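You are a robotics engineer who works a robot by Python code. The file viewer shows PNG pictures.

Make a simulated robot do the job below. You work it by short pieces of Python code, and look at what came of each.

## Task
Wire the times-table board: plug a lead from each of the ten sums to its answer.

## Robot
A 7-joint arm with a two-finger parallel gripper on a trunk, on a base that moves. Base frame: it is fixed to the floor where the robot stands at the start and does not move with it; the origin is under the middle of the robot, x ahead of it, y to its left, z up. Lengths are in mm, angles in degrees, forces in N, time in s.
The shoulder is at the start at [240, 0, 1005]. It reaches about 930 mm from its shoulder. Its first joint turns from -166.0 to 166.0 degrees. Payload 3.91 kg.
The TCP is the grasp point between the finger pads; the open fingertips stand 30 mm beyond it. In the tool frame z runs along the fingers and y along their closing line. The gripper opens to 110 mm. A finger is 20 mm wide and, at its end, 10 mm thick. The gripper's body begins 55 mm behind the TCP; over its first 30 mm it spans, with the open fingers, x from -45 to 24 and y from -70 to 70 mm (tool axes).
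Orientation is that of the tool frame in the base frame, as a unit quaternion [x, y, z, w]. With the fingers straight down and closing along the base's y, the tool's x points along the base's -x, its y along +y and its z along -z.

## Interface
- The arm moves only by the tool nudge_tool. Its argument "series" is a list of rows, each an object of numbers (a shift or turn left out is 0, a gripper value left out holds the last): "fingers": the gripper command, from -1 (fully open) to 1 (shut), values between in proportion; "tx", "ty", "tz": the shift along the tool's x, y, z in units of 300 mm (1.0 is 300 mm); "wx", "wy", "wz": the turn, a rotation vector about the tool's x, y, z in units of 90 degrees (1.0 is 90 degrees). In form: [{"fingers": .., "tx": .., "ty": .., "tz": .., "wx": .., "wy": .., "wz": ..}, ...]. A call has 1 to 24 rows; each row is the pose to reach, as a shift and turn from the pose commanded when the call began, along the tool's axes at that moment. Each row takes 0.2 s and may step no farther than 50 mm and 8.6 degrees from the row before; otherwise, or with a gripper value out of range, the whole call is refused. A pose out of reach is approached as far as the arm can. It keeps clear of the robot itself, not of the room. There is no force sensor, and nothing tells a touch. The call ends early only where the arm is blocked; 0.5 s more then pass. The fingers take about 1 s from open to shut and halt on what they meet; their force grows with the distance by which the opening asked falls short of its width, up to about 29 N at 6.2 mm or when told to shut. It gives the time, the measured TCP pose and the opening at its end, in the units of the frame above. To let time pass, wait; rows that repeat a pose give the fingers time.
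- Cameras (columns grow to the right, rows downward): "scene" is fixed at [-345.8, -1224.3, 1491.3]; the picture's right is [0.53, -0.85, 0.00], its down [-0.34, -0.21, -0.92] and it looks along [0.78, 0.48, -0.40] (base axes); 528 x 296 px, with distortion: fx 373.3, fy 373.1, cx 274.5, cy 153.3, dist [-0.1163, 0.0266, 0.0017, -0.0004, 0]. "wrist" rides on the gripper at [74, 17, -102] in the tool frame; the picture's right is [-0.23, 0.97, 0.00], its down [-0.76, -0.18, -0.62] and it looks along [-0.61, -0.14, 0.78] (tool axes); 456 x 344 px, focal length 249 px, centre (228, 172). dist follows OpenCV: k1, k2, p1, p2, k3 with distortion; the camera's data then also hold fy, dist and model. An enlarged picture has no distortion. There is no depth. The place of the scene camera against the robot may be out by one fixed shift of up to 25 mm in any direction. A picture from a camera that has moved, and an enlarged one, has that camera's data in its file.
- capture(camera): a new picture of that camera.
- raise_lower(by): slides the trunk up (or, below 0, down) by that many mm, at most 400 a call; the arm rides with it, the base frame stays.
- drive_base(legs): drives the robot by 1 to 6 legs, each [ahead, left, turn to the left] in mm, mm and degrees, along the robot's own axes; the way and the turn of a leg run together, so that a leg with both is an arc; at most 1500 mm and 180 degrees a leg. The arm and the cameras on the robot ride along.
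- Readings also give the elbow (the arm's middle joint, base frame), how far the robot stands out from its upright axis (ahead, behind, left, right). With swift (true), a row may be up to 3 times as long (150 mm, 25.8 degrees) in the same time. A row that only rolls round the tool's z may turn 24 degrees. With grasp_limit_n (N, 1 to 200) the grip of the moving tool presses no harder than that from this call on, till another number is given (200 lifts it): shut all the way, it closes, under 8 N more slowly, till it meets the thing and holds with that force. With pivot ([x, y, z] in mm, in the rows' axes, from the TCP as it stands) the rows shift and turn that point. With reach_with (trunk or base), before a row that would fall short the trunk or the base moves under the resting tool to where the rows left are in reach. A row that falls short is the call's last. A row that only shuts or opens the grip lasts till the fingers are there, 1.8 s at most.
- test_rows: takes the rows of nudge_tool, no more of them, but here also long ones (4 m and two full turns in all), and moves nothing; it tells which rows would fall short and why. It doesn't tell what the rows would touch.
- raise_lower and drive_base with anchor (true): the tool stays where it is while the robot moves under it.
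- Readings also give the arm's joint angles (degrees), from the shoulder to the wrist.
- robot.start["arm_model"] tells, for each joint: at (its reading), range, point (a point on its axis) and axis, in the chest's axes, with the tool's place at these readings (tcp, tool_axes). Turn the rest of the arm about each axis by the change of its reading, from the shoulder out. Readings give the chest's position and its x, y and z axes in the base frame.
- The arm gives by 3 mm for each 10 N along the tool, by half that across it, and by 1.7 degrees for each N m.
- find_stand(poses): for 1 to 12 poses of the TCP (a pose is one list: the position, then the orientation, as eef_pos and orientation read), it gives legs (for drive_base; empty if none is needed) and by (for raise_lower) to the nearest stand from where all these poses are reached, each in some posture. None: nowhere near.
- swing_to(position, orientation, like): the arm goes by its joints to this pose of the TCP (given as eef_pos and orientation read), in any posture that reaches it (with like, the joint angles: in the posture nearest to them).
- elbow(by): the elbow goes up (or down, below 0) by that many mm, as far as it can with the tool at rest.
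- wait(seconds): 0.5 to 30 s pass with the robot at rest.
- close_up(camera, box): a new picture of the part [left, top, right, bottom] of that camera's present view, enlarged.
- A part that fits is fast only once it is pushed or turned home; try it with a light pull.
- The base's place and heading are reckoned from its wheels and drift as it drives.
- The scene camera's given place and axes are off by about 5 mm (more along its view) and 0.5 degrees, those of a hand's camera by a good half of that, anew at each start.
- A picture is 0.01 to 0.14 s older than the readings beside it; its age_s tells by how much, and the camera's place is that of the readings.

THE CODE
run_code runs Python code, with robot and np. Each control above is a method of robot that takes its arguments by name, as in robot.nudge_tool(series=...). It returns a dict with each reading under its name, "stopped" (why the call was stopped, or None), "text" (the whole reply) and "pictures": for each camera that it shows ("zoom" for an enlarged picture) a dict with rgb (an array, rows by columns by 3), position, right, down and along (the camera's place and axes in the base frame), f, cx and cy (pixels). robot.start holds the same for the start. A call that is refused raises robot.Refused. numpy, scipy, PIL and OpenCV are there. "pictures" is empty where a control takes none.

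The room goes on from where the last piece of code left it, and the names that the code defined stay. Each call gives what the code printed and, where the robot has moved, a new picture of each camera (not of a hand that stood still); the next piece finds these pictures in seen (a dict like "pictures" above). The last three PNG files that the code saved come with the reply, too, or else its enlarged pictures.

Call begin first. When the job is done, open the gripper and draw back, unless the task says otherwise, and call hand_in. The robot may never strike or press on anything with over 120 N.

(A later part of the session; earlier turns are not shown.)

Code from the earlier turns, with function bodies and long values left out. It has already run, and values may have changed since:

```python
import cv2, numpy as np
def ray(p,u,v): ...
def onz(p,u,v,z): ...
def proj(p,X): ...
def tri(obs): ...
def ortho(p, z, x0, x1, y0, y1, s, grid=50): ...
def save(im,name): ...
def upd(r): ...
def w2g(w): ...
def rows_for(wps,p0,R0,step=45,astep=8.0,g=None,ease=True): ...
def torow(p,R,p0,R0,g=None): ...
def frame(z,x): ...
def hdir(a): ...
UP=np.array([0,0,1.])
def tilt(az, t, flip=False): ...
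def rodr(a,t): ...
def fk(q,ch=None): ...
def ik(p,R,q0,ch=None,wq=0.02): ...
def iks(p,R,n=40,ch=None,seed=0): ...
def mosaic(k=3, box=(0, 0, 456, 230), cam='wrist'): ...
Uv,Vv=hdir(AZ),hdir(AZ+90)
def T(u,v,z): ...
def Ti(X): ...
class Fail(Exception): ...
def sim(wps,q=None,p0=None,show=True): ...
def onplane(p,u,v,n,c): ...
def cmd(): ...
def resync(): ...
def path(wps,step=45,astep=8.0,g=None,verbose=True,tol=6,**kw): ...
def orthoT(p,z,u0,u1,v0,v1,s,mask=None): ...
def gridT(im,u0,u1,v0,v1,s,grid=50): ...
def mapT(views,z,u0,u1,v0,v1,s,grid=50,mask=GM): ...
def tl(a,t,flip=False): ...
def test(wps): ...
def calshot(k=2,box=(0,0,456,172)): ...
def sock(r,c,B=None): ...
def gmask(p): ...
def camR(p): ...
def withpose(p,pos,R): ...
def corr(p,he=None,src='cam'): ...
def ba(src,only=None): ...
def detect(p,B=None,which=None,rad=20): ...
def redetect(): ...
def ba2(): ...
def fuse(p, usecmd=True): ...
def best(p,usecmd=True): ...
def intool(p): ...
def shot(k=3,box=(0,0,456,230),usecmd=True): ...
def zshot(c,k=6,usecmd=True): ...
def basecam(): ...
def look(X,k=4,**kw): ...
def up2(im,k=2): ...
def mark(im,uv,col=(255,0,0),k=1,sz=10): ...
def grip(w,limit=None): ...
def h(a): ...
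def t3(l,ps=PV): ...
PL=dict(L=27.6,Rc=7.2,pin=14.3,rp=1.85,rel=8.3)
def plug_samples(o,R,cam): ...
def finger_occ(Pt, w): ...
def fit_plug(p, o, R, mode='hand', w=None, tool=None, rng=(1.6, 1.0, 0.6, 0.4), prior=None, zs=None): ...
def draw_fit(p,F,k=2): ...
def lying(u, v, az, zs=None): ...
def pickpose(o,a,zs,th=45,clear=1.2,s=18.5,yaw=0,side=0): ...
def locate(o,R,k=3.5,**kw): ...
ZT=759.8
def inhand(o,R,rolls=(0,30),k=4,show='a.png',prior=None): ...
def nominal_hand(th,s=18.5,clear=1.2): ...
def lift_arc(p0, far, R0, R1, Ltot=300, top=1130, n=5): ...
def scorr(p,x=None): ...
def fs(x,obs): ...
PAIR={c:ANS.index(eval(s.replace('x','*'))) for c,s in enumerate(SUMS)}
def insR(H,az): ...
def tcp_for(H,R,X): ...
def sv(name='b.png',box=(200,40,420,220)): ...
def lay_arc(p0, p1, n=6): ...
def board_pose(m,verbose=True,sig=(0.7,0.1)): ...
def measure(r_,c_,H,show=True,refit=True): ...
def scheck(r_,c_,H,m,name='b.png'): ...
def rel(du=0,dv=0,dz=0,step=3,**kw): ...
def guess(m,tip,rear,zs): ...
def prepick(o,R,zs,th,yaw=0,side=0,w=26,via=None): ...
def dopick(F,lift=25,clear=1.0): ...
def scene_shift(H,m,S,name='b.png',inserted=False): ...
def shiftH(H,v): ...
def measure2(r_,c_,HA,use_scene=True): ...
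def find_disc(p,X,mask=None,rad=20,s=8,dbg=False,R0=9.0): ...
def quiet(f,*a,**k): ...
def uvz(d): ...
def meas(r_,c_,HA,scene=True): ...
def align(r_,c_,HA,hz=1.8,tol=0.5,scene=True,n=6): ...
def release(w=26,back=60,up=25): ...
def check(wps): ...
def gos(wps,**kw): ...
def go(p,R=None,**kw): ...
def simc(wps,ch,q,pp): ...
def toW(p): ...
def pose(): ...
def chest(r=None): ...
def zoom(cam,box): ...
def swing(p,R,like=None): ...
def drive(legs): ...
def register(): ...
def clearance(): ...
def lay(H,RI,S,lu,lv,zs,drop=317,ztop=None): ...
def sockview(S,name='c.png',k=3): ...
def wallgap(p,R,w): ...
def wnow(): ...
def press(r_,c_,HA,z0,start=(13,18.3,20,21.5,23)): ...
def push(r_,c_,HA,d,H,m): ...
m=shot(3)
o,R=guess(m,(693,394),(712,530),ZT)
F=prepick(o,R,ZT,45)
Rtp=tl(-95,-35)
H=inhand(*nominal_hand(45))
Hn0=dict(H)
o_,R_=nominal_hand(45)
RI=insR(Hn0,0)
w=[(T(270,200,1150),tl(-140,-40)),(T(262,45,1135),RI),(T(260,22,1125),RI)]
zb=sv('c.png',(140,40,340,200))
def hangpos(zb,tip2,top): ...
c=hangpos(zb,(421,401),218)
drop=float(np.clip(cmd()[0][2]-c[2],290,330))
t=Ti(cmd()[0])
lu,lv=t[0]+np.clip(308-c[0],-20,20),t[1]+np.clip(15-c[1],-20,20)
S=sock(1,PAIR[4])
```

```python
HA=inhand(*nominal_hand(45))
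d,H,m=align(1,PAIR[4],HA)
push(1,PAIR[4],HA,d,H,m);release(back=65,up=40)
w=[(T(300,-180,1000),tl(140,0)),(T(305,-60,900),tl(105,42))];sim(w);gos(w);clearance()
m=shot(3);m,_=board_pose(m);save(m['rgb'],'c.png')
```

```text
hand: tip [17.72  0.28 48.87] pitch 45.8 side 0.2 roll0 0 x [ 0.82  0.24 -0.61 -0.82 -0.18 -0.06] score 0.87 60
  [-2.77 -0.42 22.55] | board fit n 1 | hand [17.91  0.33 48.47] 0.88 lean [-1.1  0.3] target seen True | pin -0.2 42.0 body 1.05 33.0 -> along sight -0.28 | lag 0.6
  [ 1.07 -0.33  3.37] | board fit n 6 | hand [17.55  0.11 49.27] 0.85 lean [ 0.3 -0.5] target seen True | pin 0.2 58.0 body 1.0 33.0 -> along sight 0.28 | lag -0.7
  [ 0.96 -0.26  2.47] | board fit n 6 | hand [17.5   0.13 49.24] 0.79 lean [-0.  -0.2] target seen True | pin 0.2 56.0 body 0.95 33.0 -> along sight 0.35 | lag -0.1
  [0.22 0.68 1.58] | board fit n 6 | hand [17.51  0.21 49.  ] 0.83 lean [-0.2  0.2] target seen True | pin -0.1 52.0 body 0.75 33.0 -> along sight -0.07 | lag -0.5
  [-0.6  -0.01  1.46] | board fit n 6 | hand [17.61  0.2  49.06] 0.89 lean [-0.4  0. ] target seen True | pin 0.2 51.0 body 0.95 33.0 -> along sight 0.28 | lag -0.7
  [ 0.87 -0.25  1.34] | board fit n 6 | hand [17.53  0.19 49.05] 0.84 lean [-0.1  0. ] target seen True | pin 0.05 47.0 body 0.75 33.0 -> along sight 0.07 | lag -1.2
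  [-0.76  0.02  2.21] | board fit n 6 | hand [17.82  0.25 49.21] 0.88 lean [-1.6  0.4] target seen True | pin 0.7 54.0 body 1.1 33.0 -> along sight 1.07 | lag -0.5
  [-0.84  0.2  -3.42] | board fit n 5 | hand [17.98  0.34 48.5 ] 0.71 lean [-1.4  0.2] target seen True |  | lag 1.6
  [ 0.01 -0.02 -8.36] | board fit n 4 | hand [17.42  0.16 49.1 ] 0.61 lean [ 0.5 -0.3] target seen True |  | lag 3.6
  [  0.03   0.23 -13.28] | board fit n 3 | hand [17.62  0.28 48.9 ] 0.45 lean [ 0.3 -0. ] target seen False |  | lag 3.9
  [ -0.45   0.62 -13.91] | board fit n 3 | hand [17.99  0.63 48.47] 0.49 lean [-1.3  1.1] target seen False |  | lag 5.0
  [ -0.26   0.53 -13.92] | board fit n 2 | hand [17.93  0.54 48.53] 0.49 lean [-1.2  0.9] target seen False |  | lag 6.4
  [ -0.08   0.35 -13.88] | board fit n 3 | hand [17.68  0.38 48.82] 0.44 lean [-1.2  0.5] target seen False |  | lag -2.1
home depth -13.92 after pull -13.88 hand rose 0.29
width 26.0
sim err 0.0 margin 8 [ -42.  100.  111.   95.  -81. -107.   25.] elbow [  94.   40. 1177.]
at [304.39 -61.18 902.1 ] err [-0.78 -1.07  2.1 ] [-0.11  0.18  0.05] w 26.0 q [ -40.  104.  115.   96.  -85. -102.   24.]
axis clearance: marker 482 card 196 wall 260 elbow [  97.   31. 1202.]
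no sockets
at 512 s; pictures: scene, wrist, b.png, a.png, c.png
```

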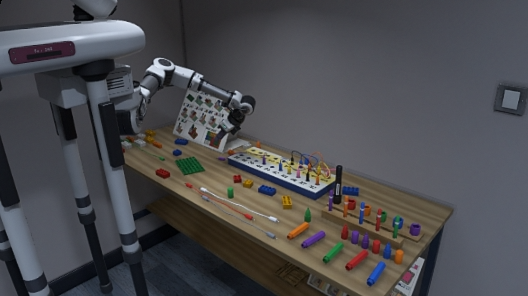

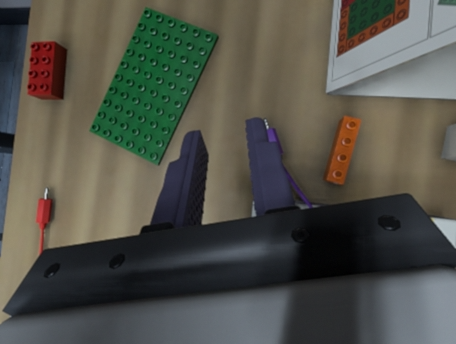

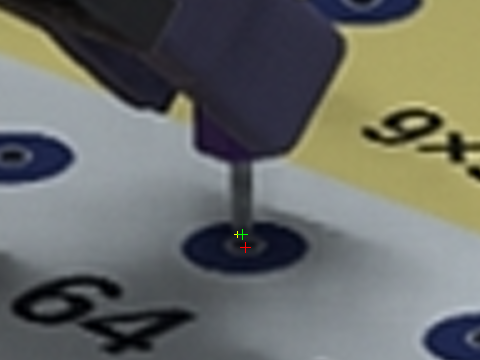

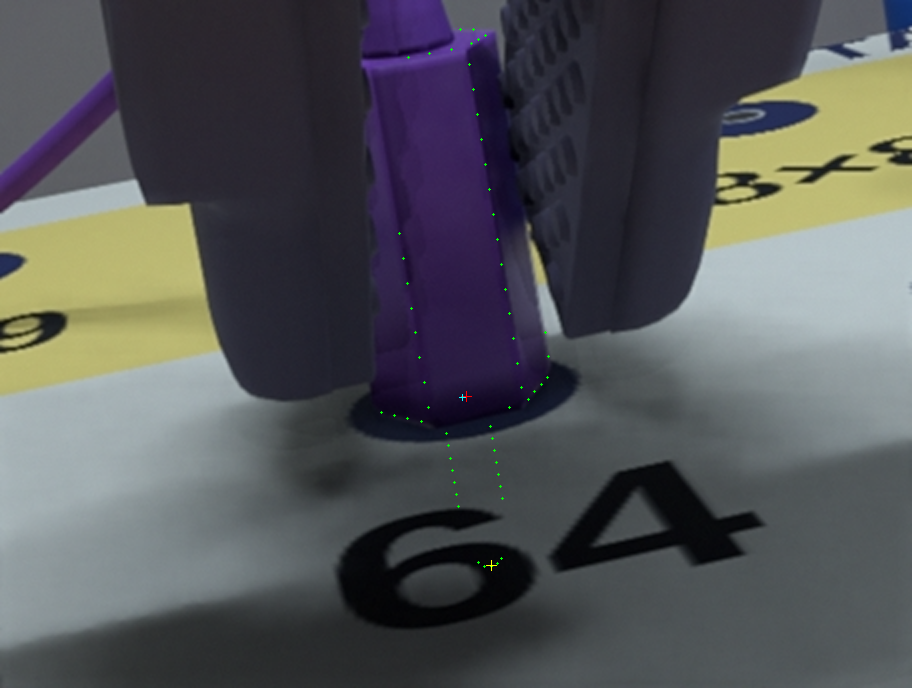

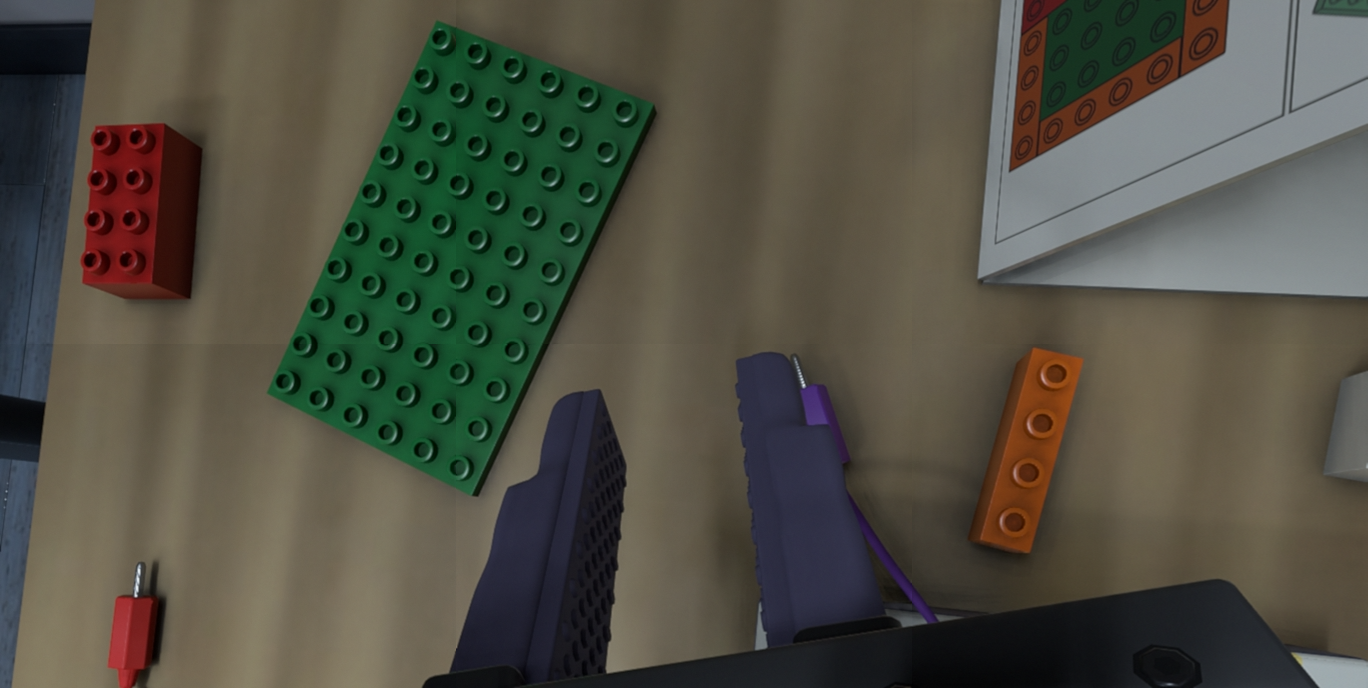

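```python
def align(r_,c_,HA,hz=1.8,tol=0.6,scene=True,n=6):
    for i in range(n):
        d,H,m=meas(r_,c_,HA,scene)
        e=np.hypot(*d[:2])
        if e<tol and d[2]<hz+1.5: return d,H,m
        tz=hz if d[2]<9 else 5.0
        g=1.0 if d[2]>9 else (0.75 if e>1.3 else 0.5)
        go(cmd()[0]-np.r_[d[:2]*g,(d[2]-tz) if abs(d[2]-tz)>1 else 0],step=8 if d[2]>9 else 3,verbose=False)
    d,H,m=meas(r_,c_,HA,scene)
    if np.hypot(*d[:2])>0.95: raise Fail('not aligned')
    return d,H,m
def lowpts(p,R,w=26):
    pts=[[-22,sy*58,-55] for sy in(-1,1)]+[[-45,sy*17,-59] for sy in(-1,1)]+[[-10,sy*(w/2+14.5),2] for sy in(-1,1)]+[[22,sy*58,-55] for sy in(-1,1)]
    print('low body/box/finger points (u,v,z):',Ti(p+R.apply(pts)).round().tolist())
o,R=guess(m,(794,354),(838,480),ZT)
lowpts(*pickpose(o,R.apply([0,0,1]),ZT,42))
F=prepick(o,R,ZT,42);clearance();sv('b.png',(180,115,320,195))
```

```text
guess [319.12   1.42 766.04] 113.3 len 47.0
low body/box/finger points (u,v,z): [[305.0, -112.0, 816.0], [411.0, -66.0, 816.0], [350.0, -114.0, 804.0], [382.0, -101.0, 804.0], [314.0, -57.0, 782.0], [365.0, -35.0, 782.0], [292.0, -82.0, 846.0], [398.0, -36.0, 846.0]]
plug tip [317.25   1.22 766.13] az 113.0 x [-1.94  0.08  0.11 -0.14  0.15 -0.27] score 0.87 105
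axis clearance: marker 495 card 122 wall 208 elbow [ 122.    5. 1134.]
at 514 s; pictures: scene, wrist, a.png, b.png
```

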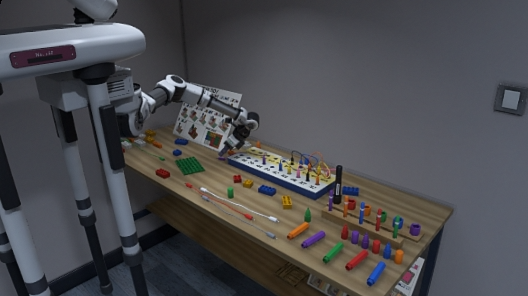

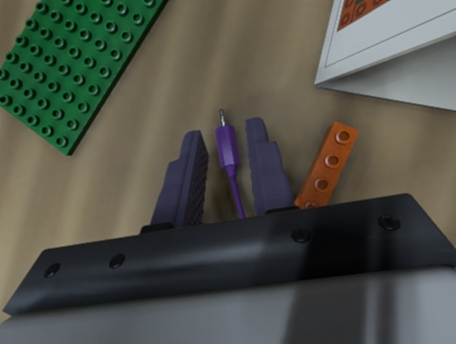

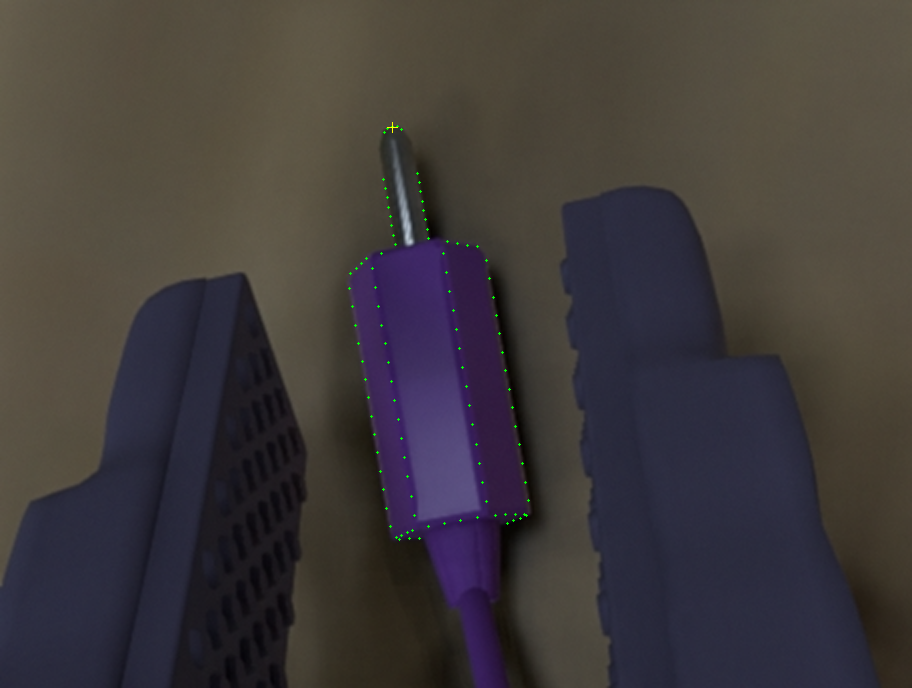

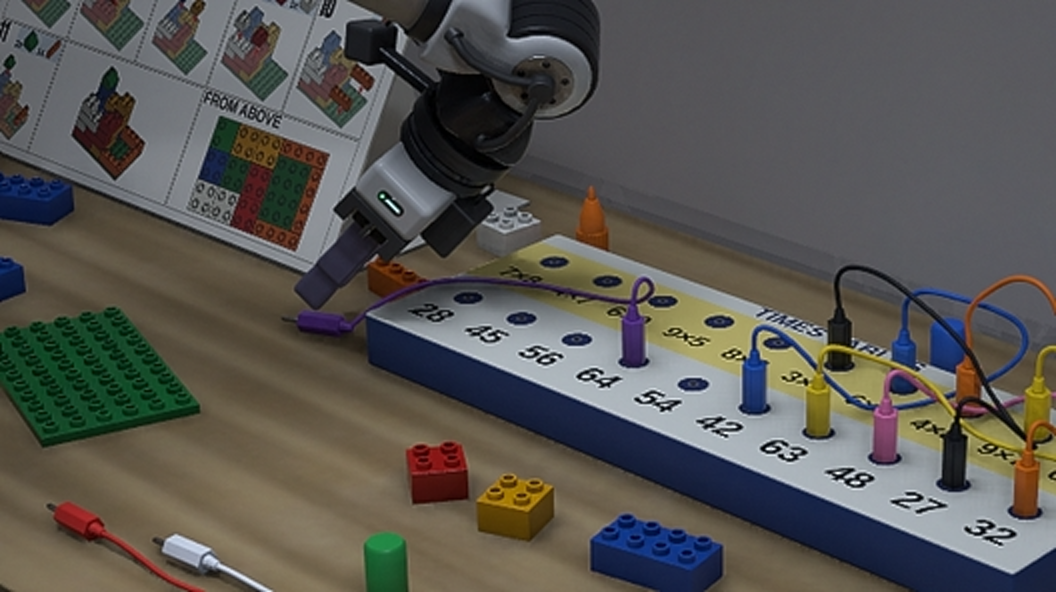

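```python
H=dopick(F,lift=30);HA=H
def blend(H,th):
    # nominal axis with the measured place: the pitch of one fit is noisy
    o_,R_=nominal_hand(th);a=R_.apply([0,0,1.])*0.6+H['axis']*0.4;Hn=dict(H);Hn['axis']=a/np.linalg.norm(a);return Hn
RI=insR(blend(H,42),-90);S=sock(0,4)
w=[(T(355,-90,900),tl(105,38)),(T(385,-170,965),tl(95,10)),(T(410,-250,985),tl(90,-20)),(T(430,-290,980),RI)]
sim(w);gos(w,step=25,astep=6);clearance()
gos([(tcp_for(H,RI,S+UP*70-Vv*10),RI)],step=14);sv('b.png',(235,120,350,195))
gos([(tcp_for(H,RI,S+UP*22),RI)],step=12);sv('c.png',(235,120,350,195))
```

```text
plug tip [317.61   2.29 766.32] az 112.8 x [ 0.47  0.99  0.26 -0.37  0.37 -0.2 ] score 0.88 104
corner above surface 0.53 tip in tool [18.14  0.64 47.83]
width 13.1
at [335.81 -40.22 820.3 ] err [ 1.35 -0.15  0.79] [ 0.17 -0.07 -0.  ] w 13.1 q [ -35.   96.  120.   80.  -84. -100.   24.]
hand: tip [17.82  0.32 48.67] pitch 48.3 side 0.1 roll0 0 x [ 0.02  0.31  0.52 -0.3  -0.06 -1.46] score 0.77 63
sim err 0.0 margin 13 [ -38.   79.   76.   73. -117.  -75.   60.] elbow [ 109.   19. 1062.]
at [ 431.65 -291.03  981.6 ] err [ 1.47 -1.28  1.6 ] [-0.13  0.09  0.05] w 13.1 q [ -38.   80.   76.   72. -117.  -74.   61.]
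axis clearance: marker 428 card 224 wall 168 elbow [ 108.   17. 1066.]
at [ 444.49 -290.92  910.1 ] err [-0.32 -0.48 -1.04] [-0.09  0.2  -0.08] w 13.1 q [ -35.   75.   78.   66. -115.  -72.   67.]
at [ 447.01 -281.21  863.9 ] err [ 2.11 -1.16  0.76] [-0.13  0.09  0.05] w 13.1 q [ -35.   71.   80.   64. -114.  -72.   72.]
at 525 s; pictures: scene, wrist, a.png, b.png, c.png
```

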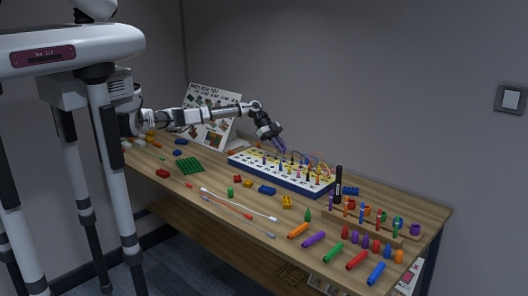

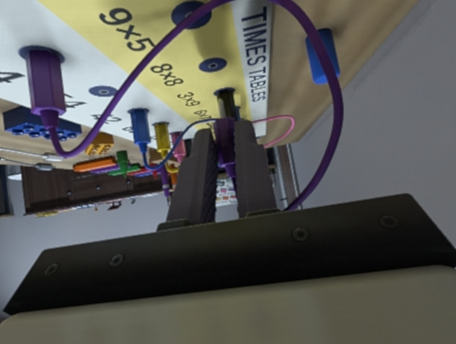

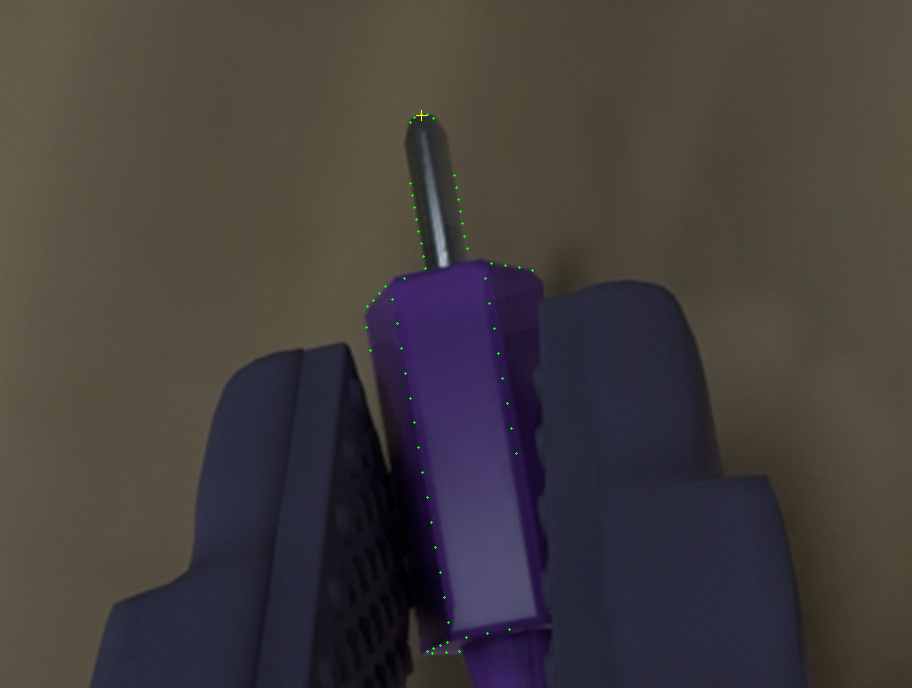

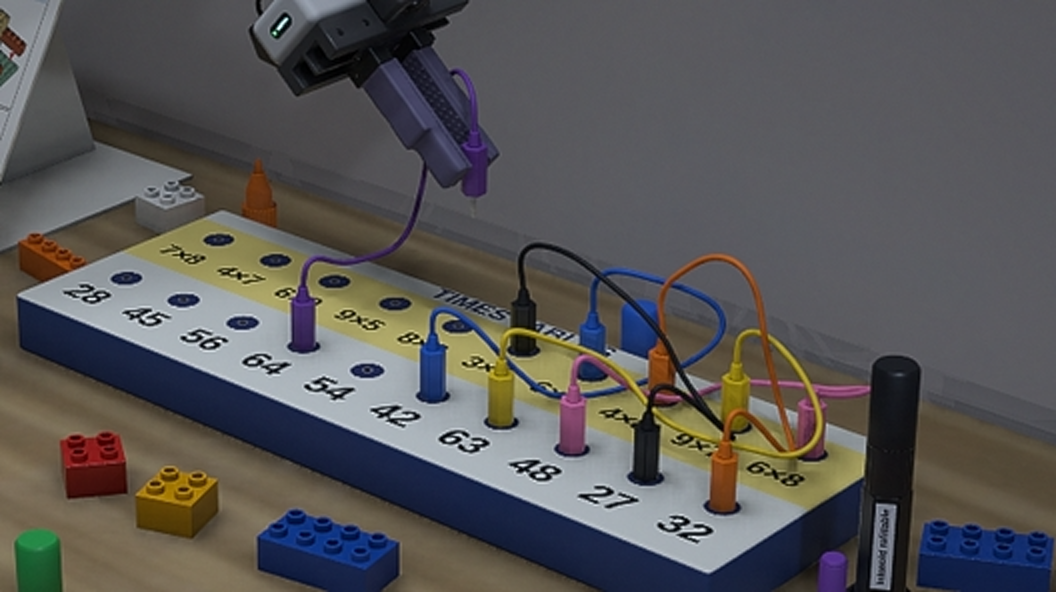

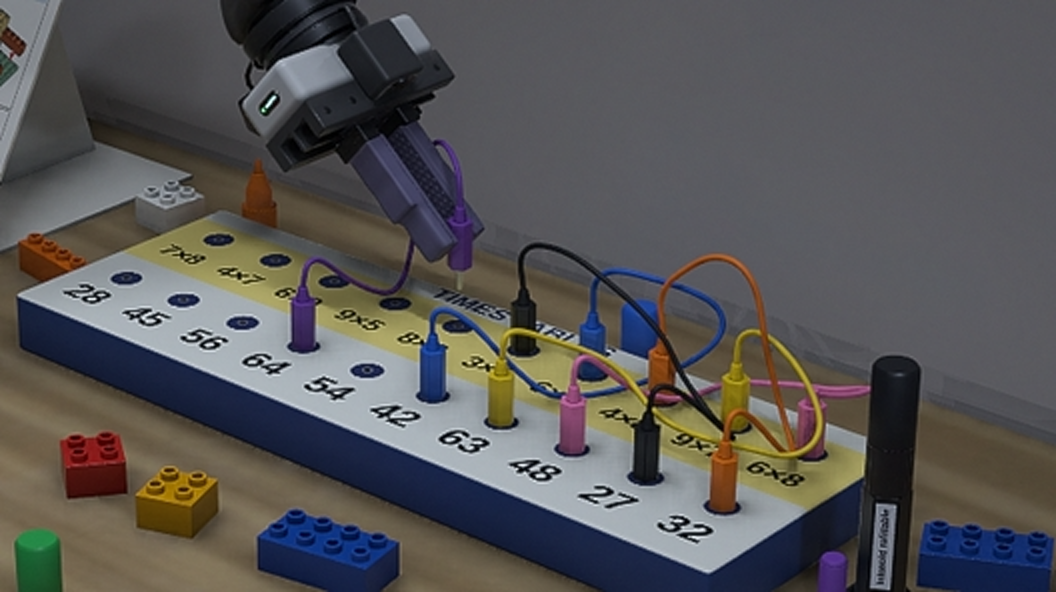

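```python
gos([(T(440,-275,990),RI),(T(420,-175,1000),RI)],step=20);sv('a.png',(215,95,350,195))
gos([(T(480,-200,985),RI),(T(490,-270,955),RI)],step=18);sv('b.png',(215,95,350,195))
```

```text
at [ 420.82 -175.81 1001.4 ] err [ 0.69 -0.93  1.4 ] [-0.02  0.12 -0.05] w 13.1 q [ -47.   81.   74.   70. -121.  -84.   68.]
at [ 491.69 -271.21  955.5 ] err [ 1.48 -1.46  0.5 ] [0.01 0.15 0.03] w 13.1 q [ -28.   81.   76.   49. -120.  -80.   74.]
at 530 s; pictures: scene, wrist, a.png, b.png
```

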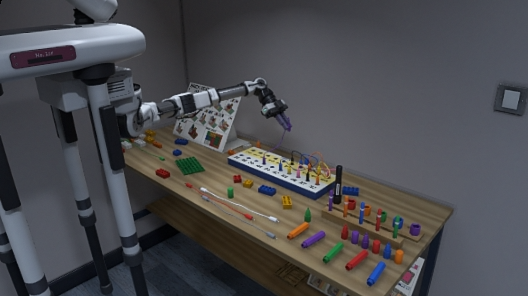

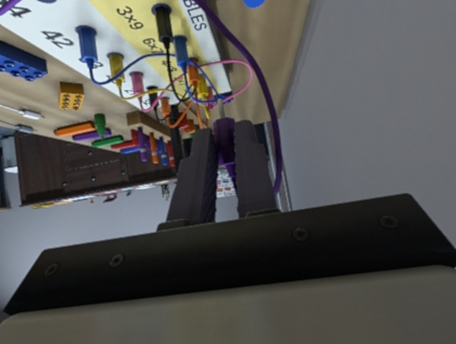

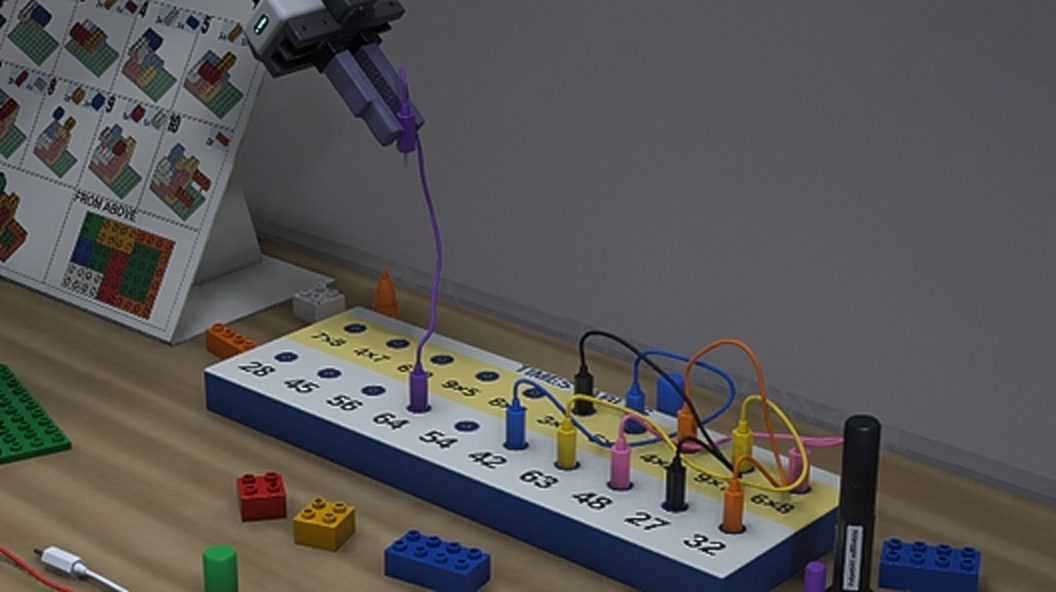

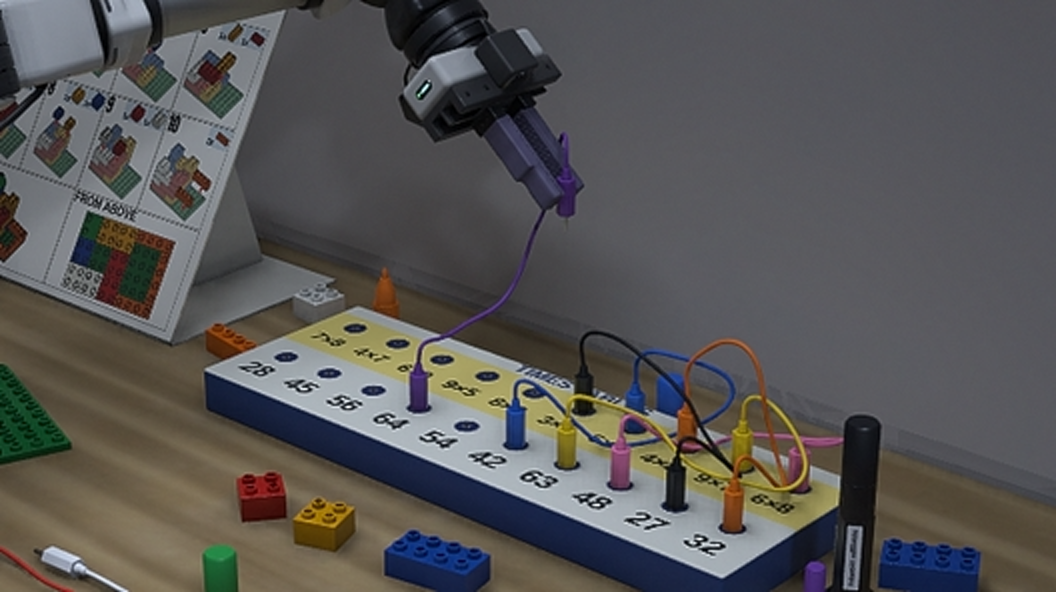

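```python
w=[(T(440,-180,965),RI),(T(425,-120,940),tl(80,0)),(T(420,-85,900),tl(78,45)),(T(425,-105,920),tl(78,10)),(T(440,-150,945),tl(80,-30)),(T(455,-175,955),RI)]
sim(w);gos(w[:3],step=18,astep=6);sv('a.png',(205,95,340,195));gos(w[3:],step=18,astep=6);clearance();sv('b.png',(205,95,340,195))
gos([(T(480,-235,950),RI),(T(475,-280,925),RI)],step=15);sv('c.png',(215,95,350,195))
```

```text
sim err 0.0 margin 20 [ -41.   80.   75.   58. -120.  -84.   76.] elbow [  99.   33. 1061.]
at [419.59 -85.39 900.3 ] err [-0.47 -0.32  0.3 ] [0.11 0.1  0.04] w 13.1 q [-31. 102. 115.  83. -69. -95.  51.]
at [ 454.88 -176.7   955.2 ] err [-0.38 -1.66  0.2 ] [-0.04 -0.11  0.23] w 13.1 q [ -41.   80.   76.   58. -120.  -84.   75.]
axis clearance: marker 538 card 127 wall 145 elbow [  98.   33. 1062.]
at [ 474.26 -280.04  924.8 ] err [-0.74  0.08 -0.2 ] [ 0.15 -0.08 -0.06] w 13.1 q [ -31.   78.   78.   56. -118.  -76.   72.]
at 542 s; pictures: scene, wrist, a.png, b.png, c.png
```

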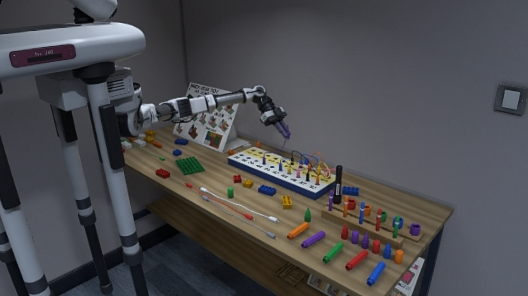

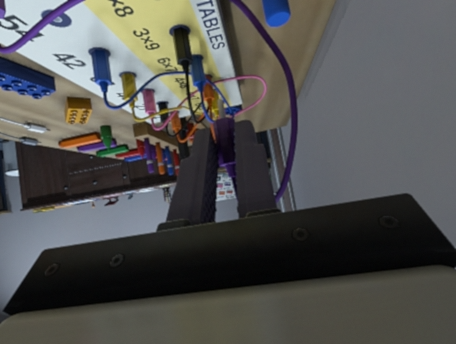

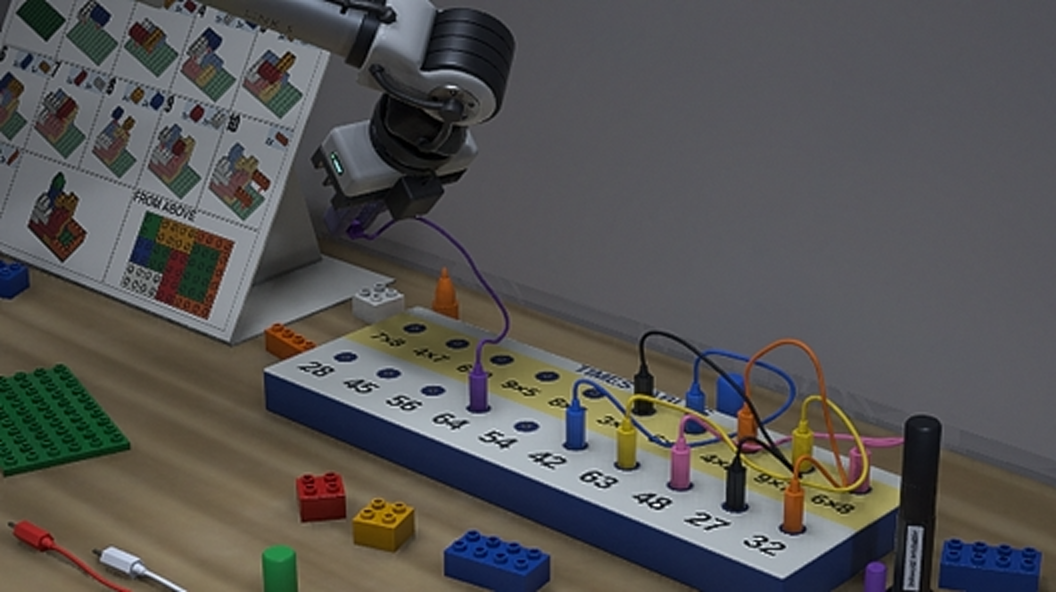

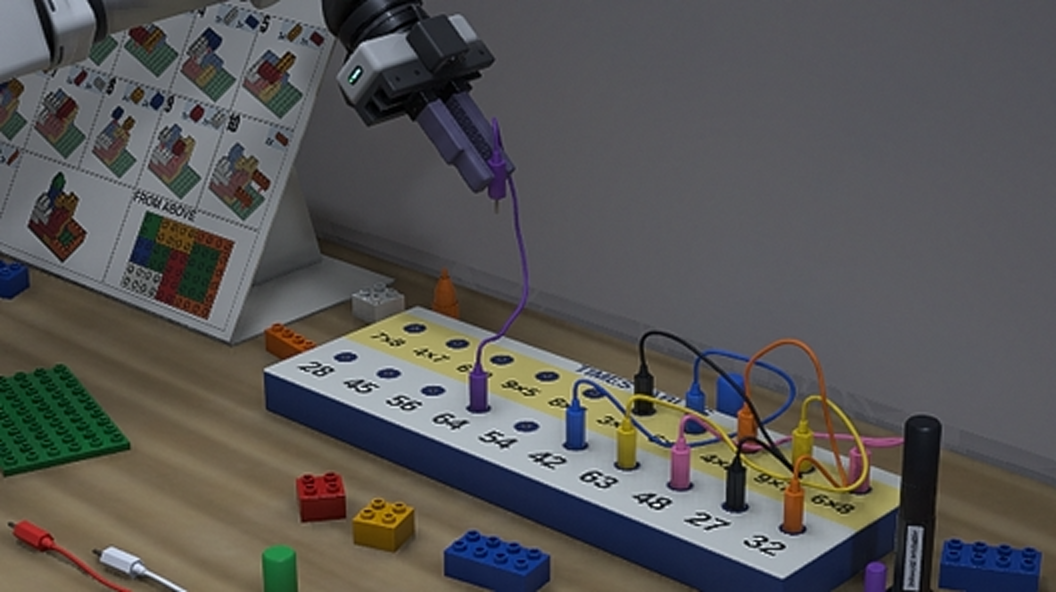

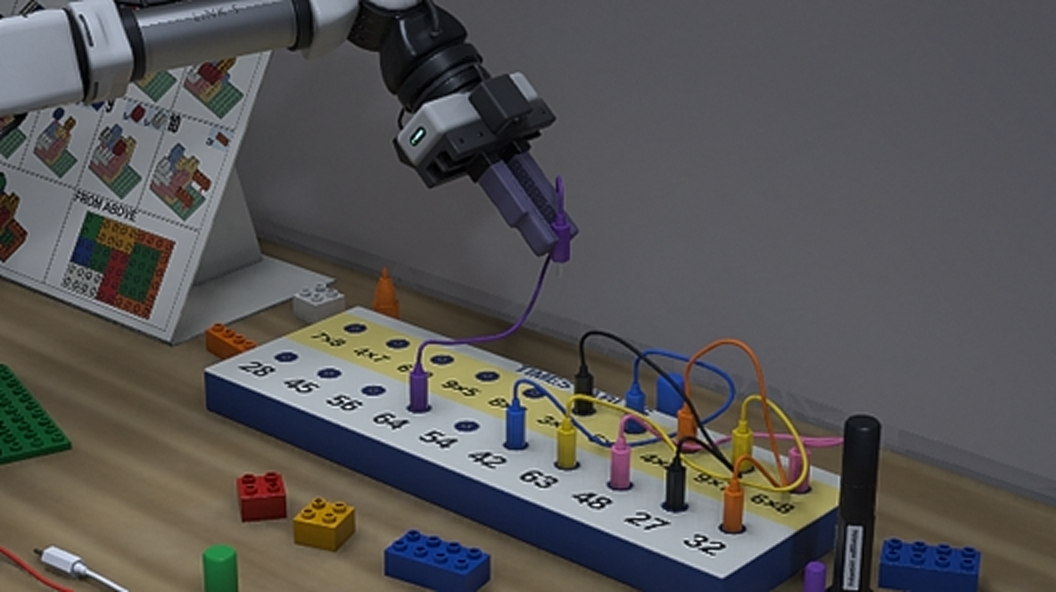

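```python
gos([(tcp_for(H,RI,S+UP*45+Uv*12),RI),(tcp_for(H,RI,S+UP*20),RI)],step=12)
HA=inhand(*nominal_hand(42))
d,H,m=align(0,4,HA);sv('b.png',(235,120,350,195));save(shot(2,(0,0,456,172))['rgb'][::-1,::-1],'c.png')
```

```text
at [ 445.23 -281.49  862.7 ] err [ 0.31 -1.16  1.56] [ 0.04 -0.11  0.04] w 13.1 q [ -36.   72.   81.   64. -115.  -71.   72.]
hand: tip [18.31  0.38 47.83] pitch 47.2 side -0.4 roll0 0 x [ 0.69  0.47 -0.51  0.77  0.4  -1.48] score 0.94 62
  [-0.42  0.12 20.75] | board fit n 6 | hand [18.21  0.34 48.11] 0.94 lean [-0.4 -0.8] target seen True | pin 0.1 16.0 body 0.3 54.0 -> along sight 0.47 | lag 0.7
  [ 0.11 -0.42  4.46] | board fit n 3 | hand [18.14  0.27 48.04] 0.92 lean [-0.7 -1.1] target seen True | pin 0.25 31.0 body -0.15 36.0 -> along sight 0.16 | lag 0.1
  [ 0.27 -0.35  1.45] | board fit n 3 | hand [18.16  0.26 47.96] 0.87 lean [-0.8 -1.2] target seen True | pin -0.0 18.0 body -0.25 30.0 -> along sight -0.0 | lag -0.3
at 546 s; pictures: scene, wrist, a.png, b.png, c.png
```

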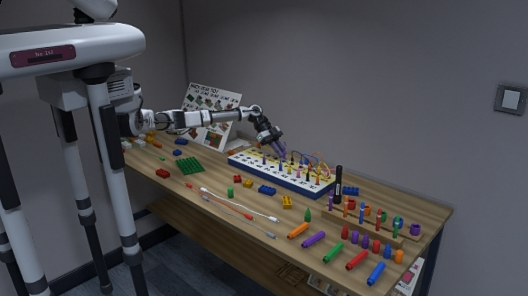

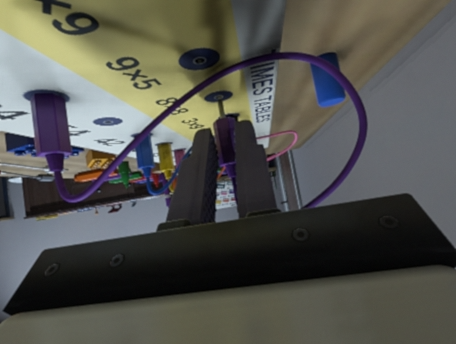

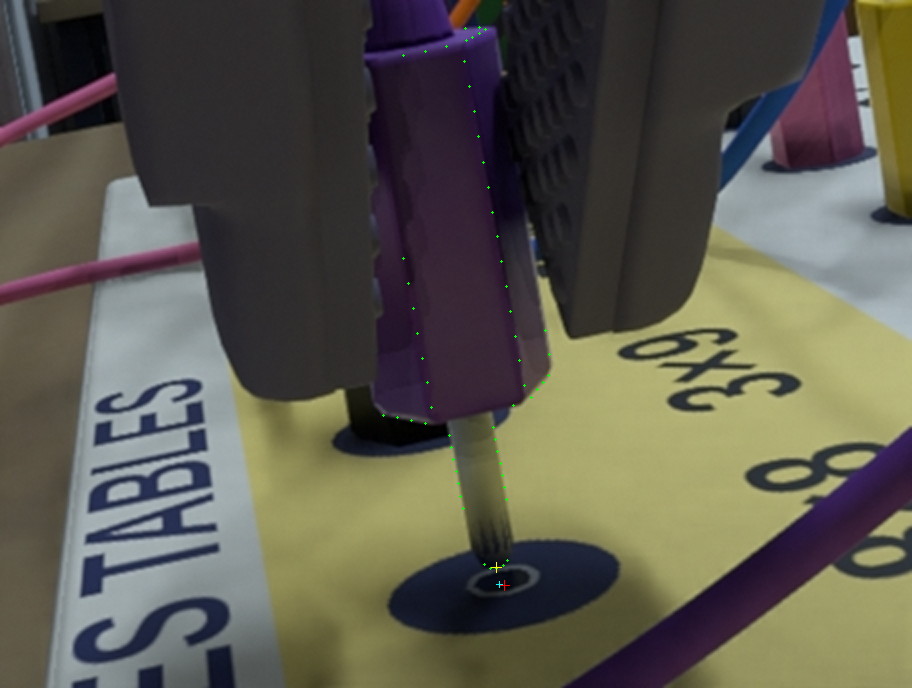

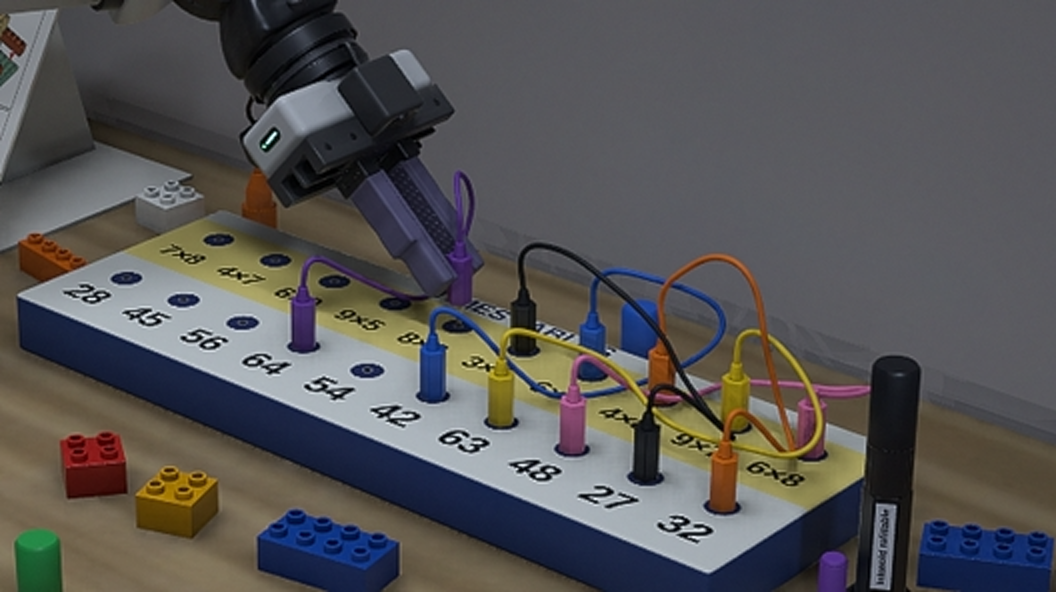

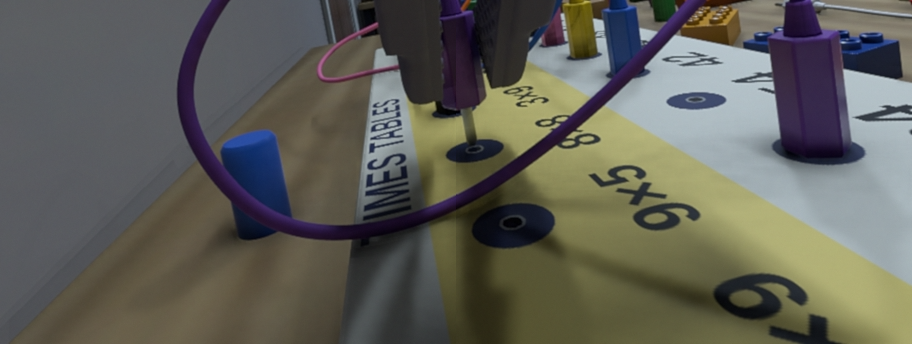

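```python
push(0,4,HA,d,H,m);release(back=55,up=35)
sv('b.png',(235,120,350,195))
w=[(T(420,-240,980),tl(90,-10)),(T(400,-290,960),tl(90,35))];gos(w);m=shot(3);m,_=board_pose(m);save(m['rgb'],'c.png')
```

```text
[-0.18 -0.99 -4.11] | board fit n 3 | hand [17.44  0.12 48.67] 0.85 lean [-0.7 -2.4] target seen True |  | lag 1.4
  [-0.03  1.35 -8.6 ] | board fit n 2 | hand [18.81  0.31 46.96] 0.66 lean [-0.5  0.5] target seen False |  | lag 3.7
  [  0.1    1.47 -13.79] | board fit n 2 | hand [18.95  0.36 47.28] 0.45 lean [-0.6 -0.8] target seen False |  | lag 4.1
  [  0.03   1.48 -13.66] | board fit n 2 | hand [18.85  0.35 47.11] 0.49 lean [-0.4  0.5] target seen False |  | lag 5.8
  [  0.1    0.8  -13.55] | board fit n 2 | hand [18.51  0.4  47.41] 0.54 lean [-0.   0.7] target seen False |  | lag -1.6
home depth -13.66 after pull -13.55 hand rose 0.24
width 26.1
at [ 402.4  -291.71  958.8 ] err [ 2.1  -2.06 -1.2 ] [ 0.08 -0.18  0.08] w 26.1 q [  -9.  105.  111.   68.  -91. -105.   37.]
board fit n 10 dx [-1.27 -0.38 -0.29  0.01  0.06  0.18] rms px 0.6
at 556 s; pictures: scene, wrist, a.png, b.png, c.png
```

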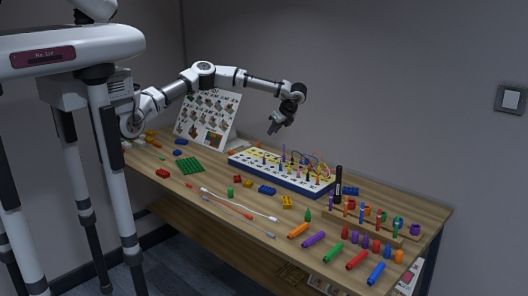

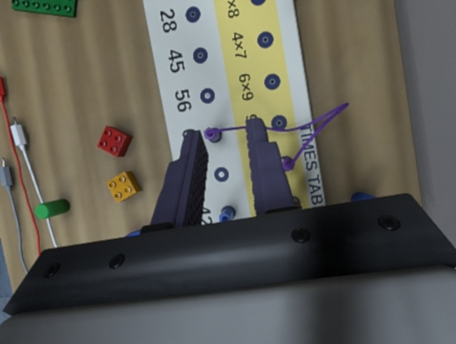

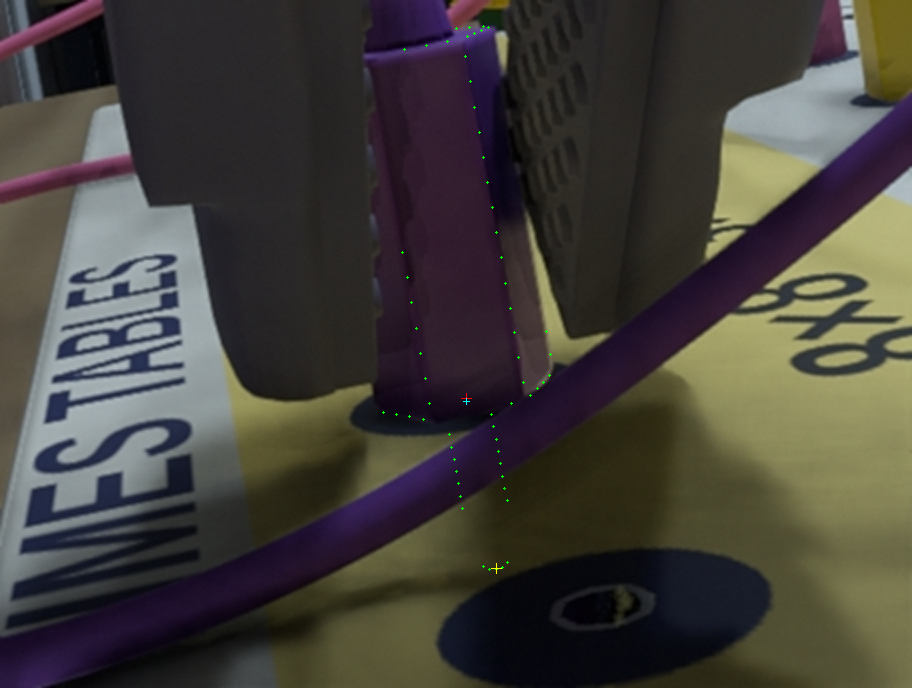

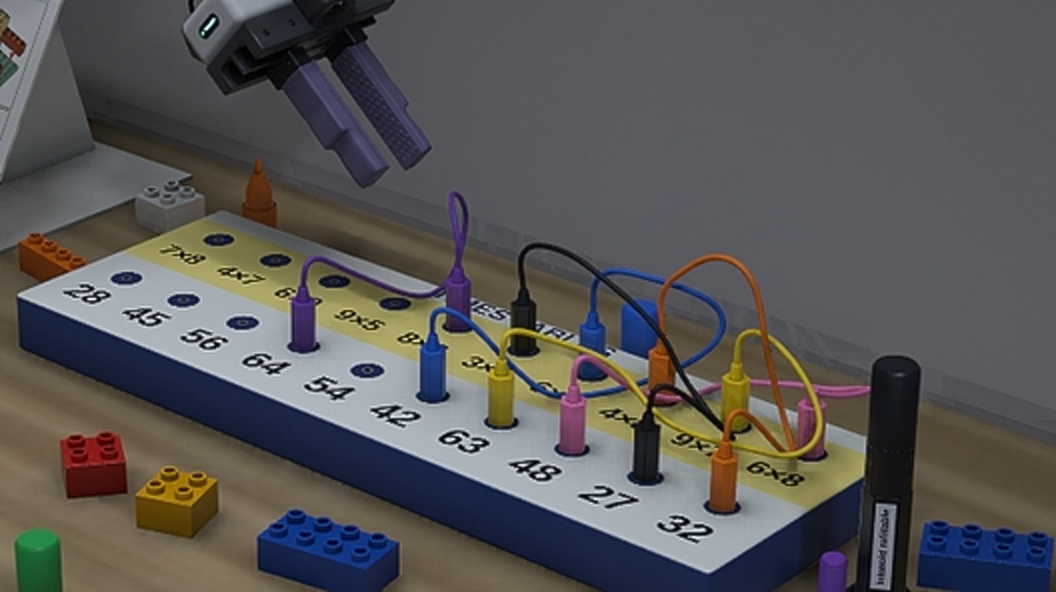

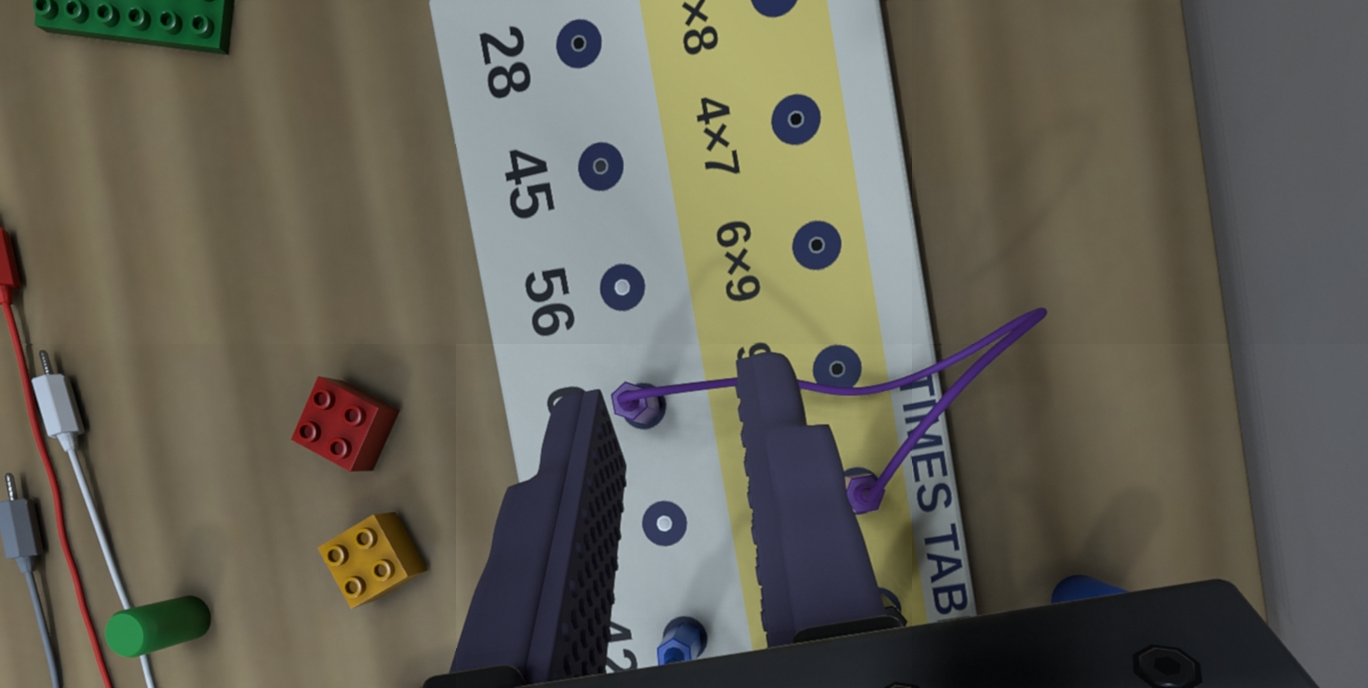

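```python
w=[(T(300,-100,1060),tl(180,0)),(T(170,200,1030),tl(-120,0)),(T(150,400,980),tl(-100,-10))];sim(w);gos(w);clearance()
m1=shot(3);save(m1['rgb'],'b.png')
w=[(T(135,220,900),tl(-90,45))];sim(w);gos(w);clearance();m=shot(3);save(m['rgb'][:,300:1100],'c.png')
```

```text
sim err 0.0 margin 8 [ -89.  107.  106.   67. -104.  -77.  -54.] elbow [-159.  170. 1214.]
at [151.22 398.54 980.3 ] err [ 0.98 -1.64  0.3 ] [-0.11  0.06 -0.22] w 26.1 q [-91. 101.  96.  67. -95. -83. -55.]
axis clearance: marker 741 card 341 wall 450 elbow [-167.  178. 1184.]
sim err 0.0 margin 12 [ -92.   84.   93.   68. -127. -103.  -68.] elbow [-175.  183. 1080.]
at [136.68 219.67 900.6 ] err [ 1.6  -0.59  0.6 ] [-0.14 -0.17  0.28] w 26.1 q [ -92.   83.   93.   68. -126. -104.  -68.]
axis clearance: marker 741 card 300 wall 464 elbow [-175.  182. 1080.]
at 564 s; pictures: scene, wrist, b.png, c.png
```

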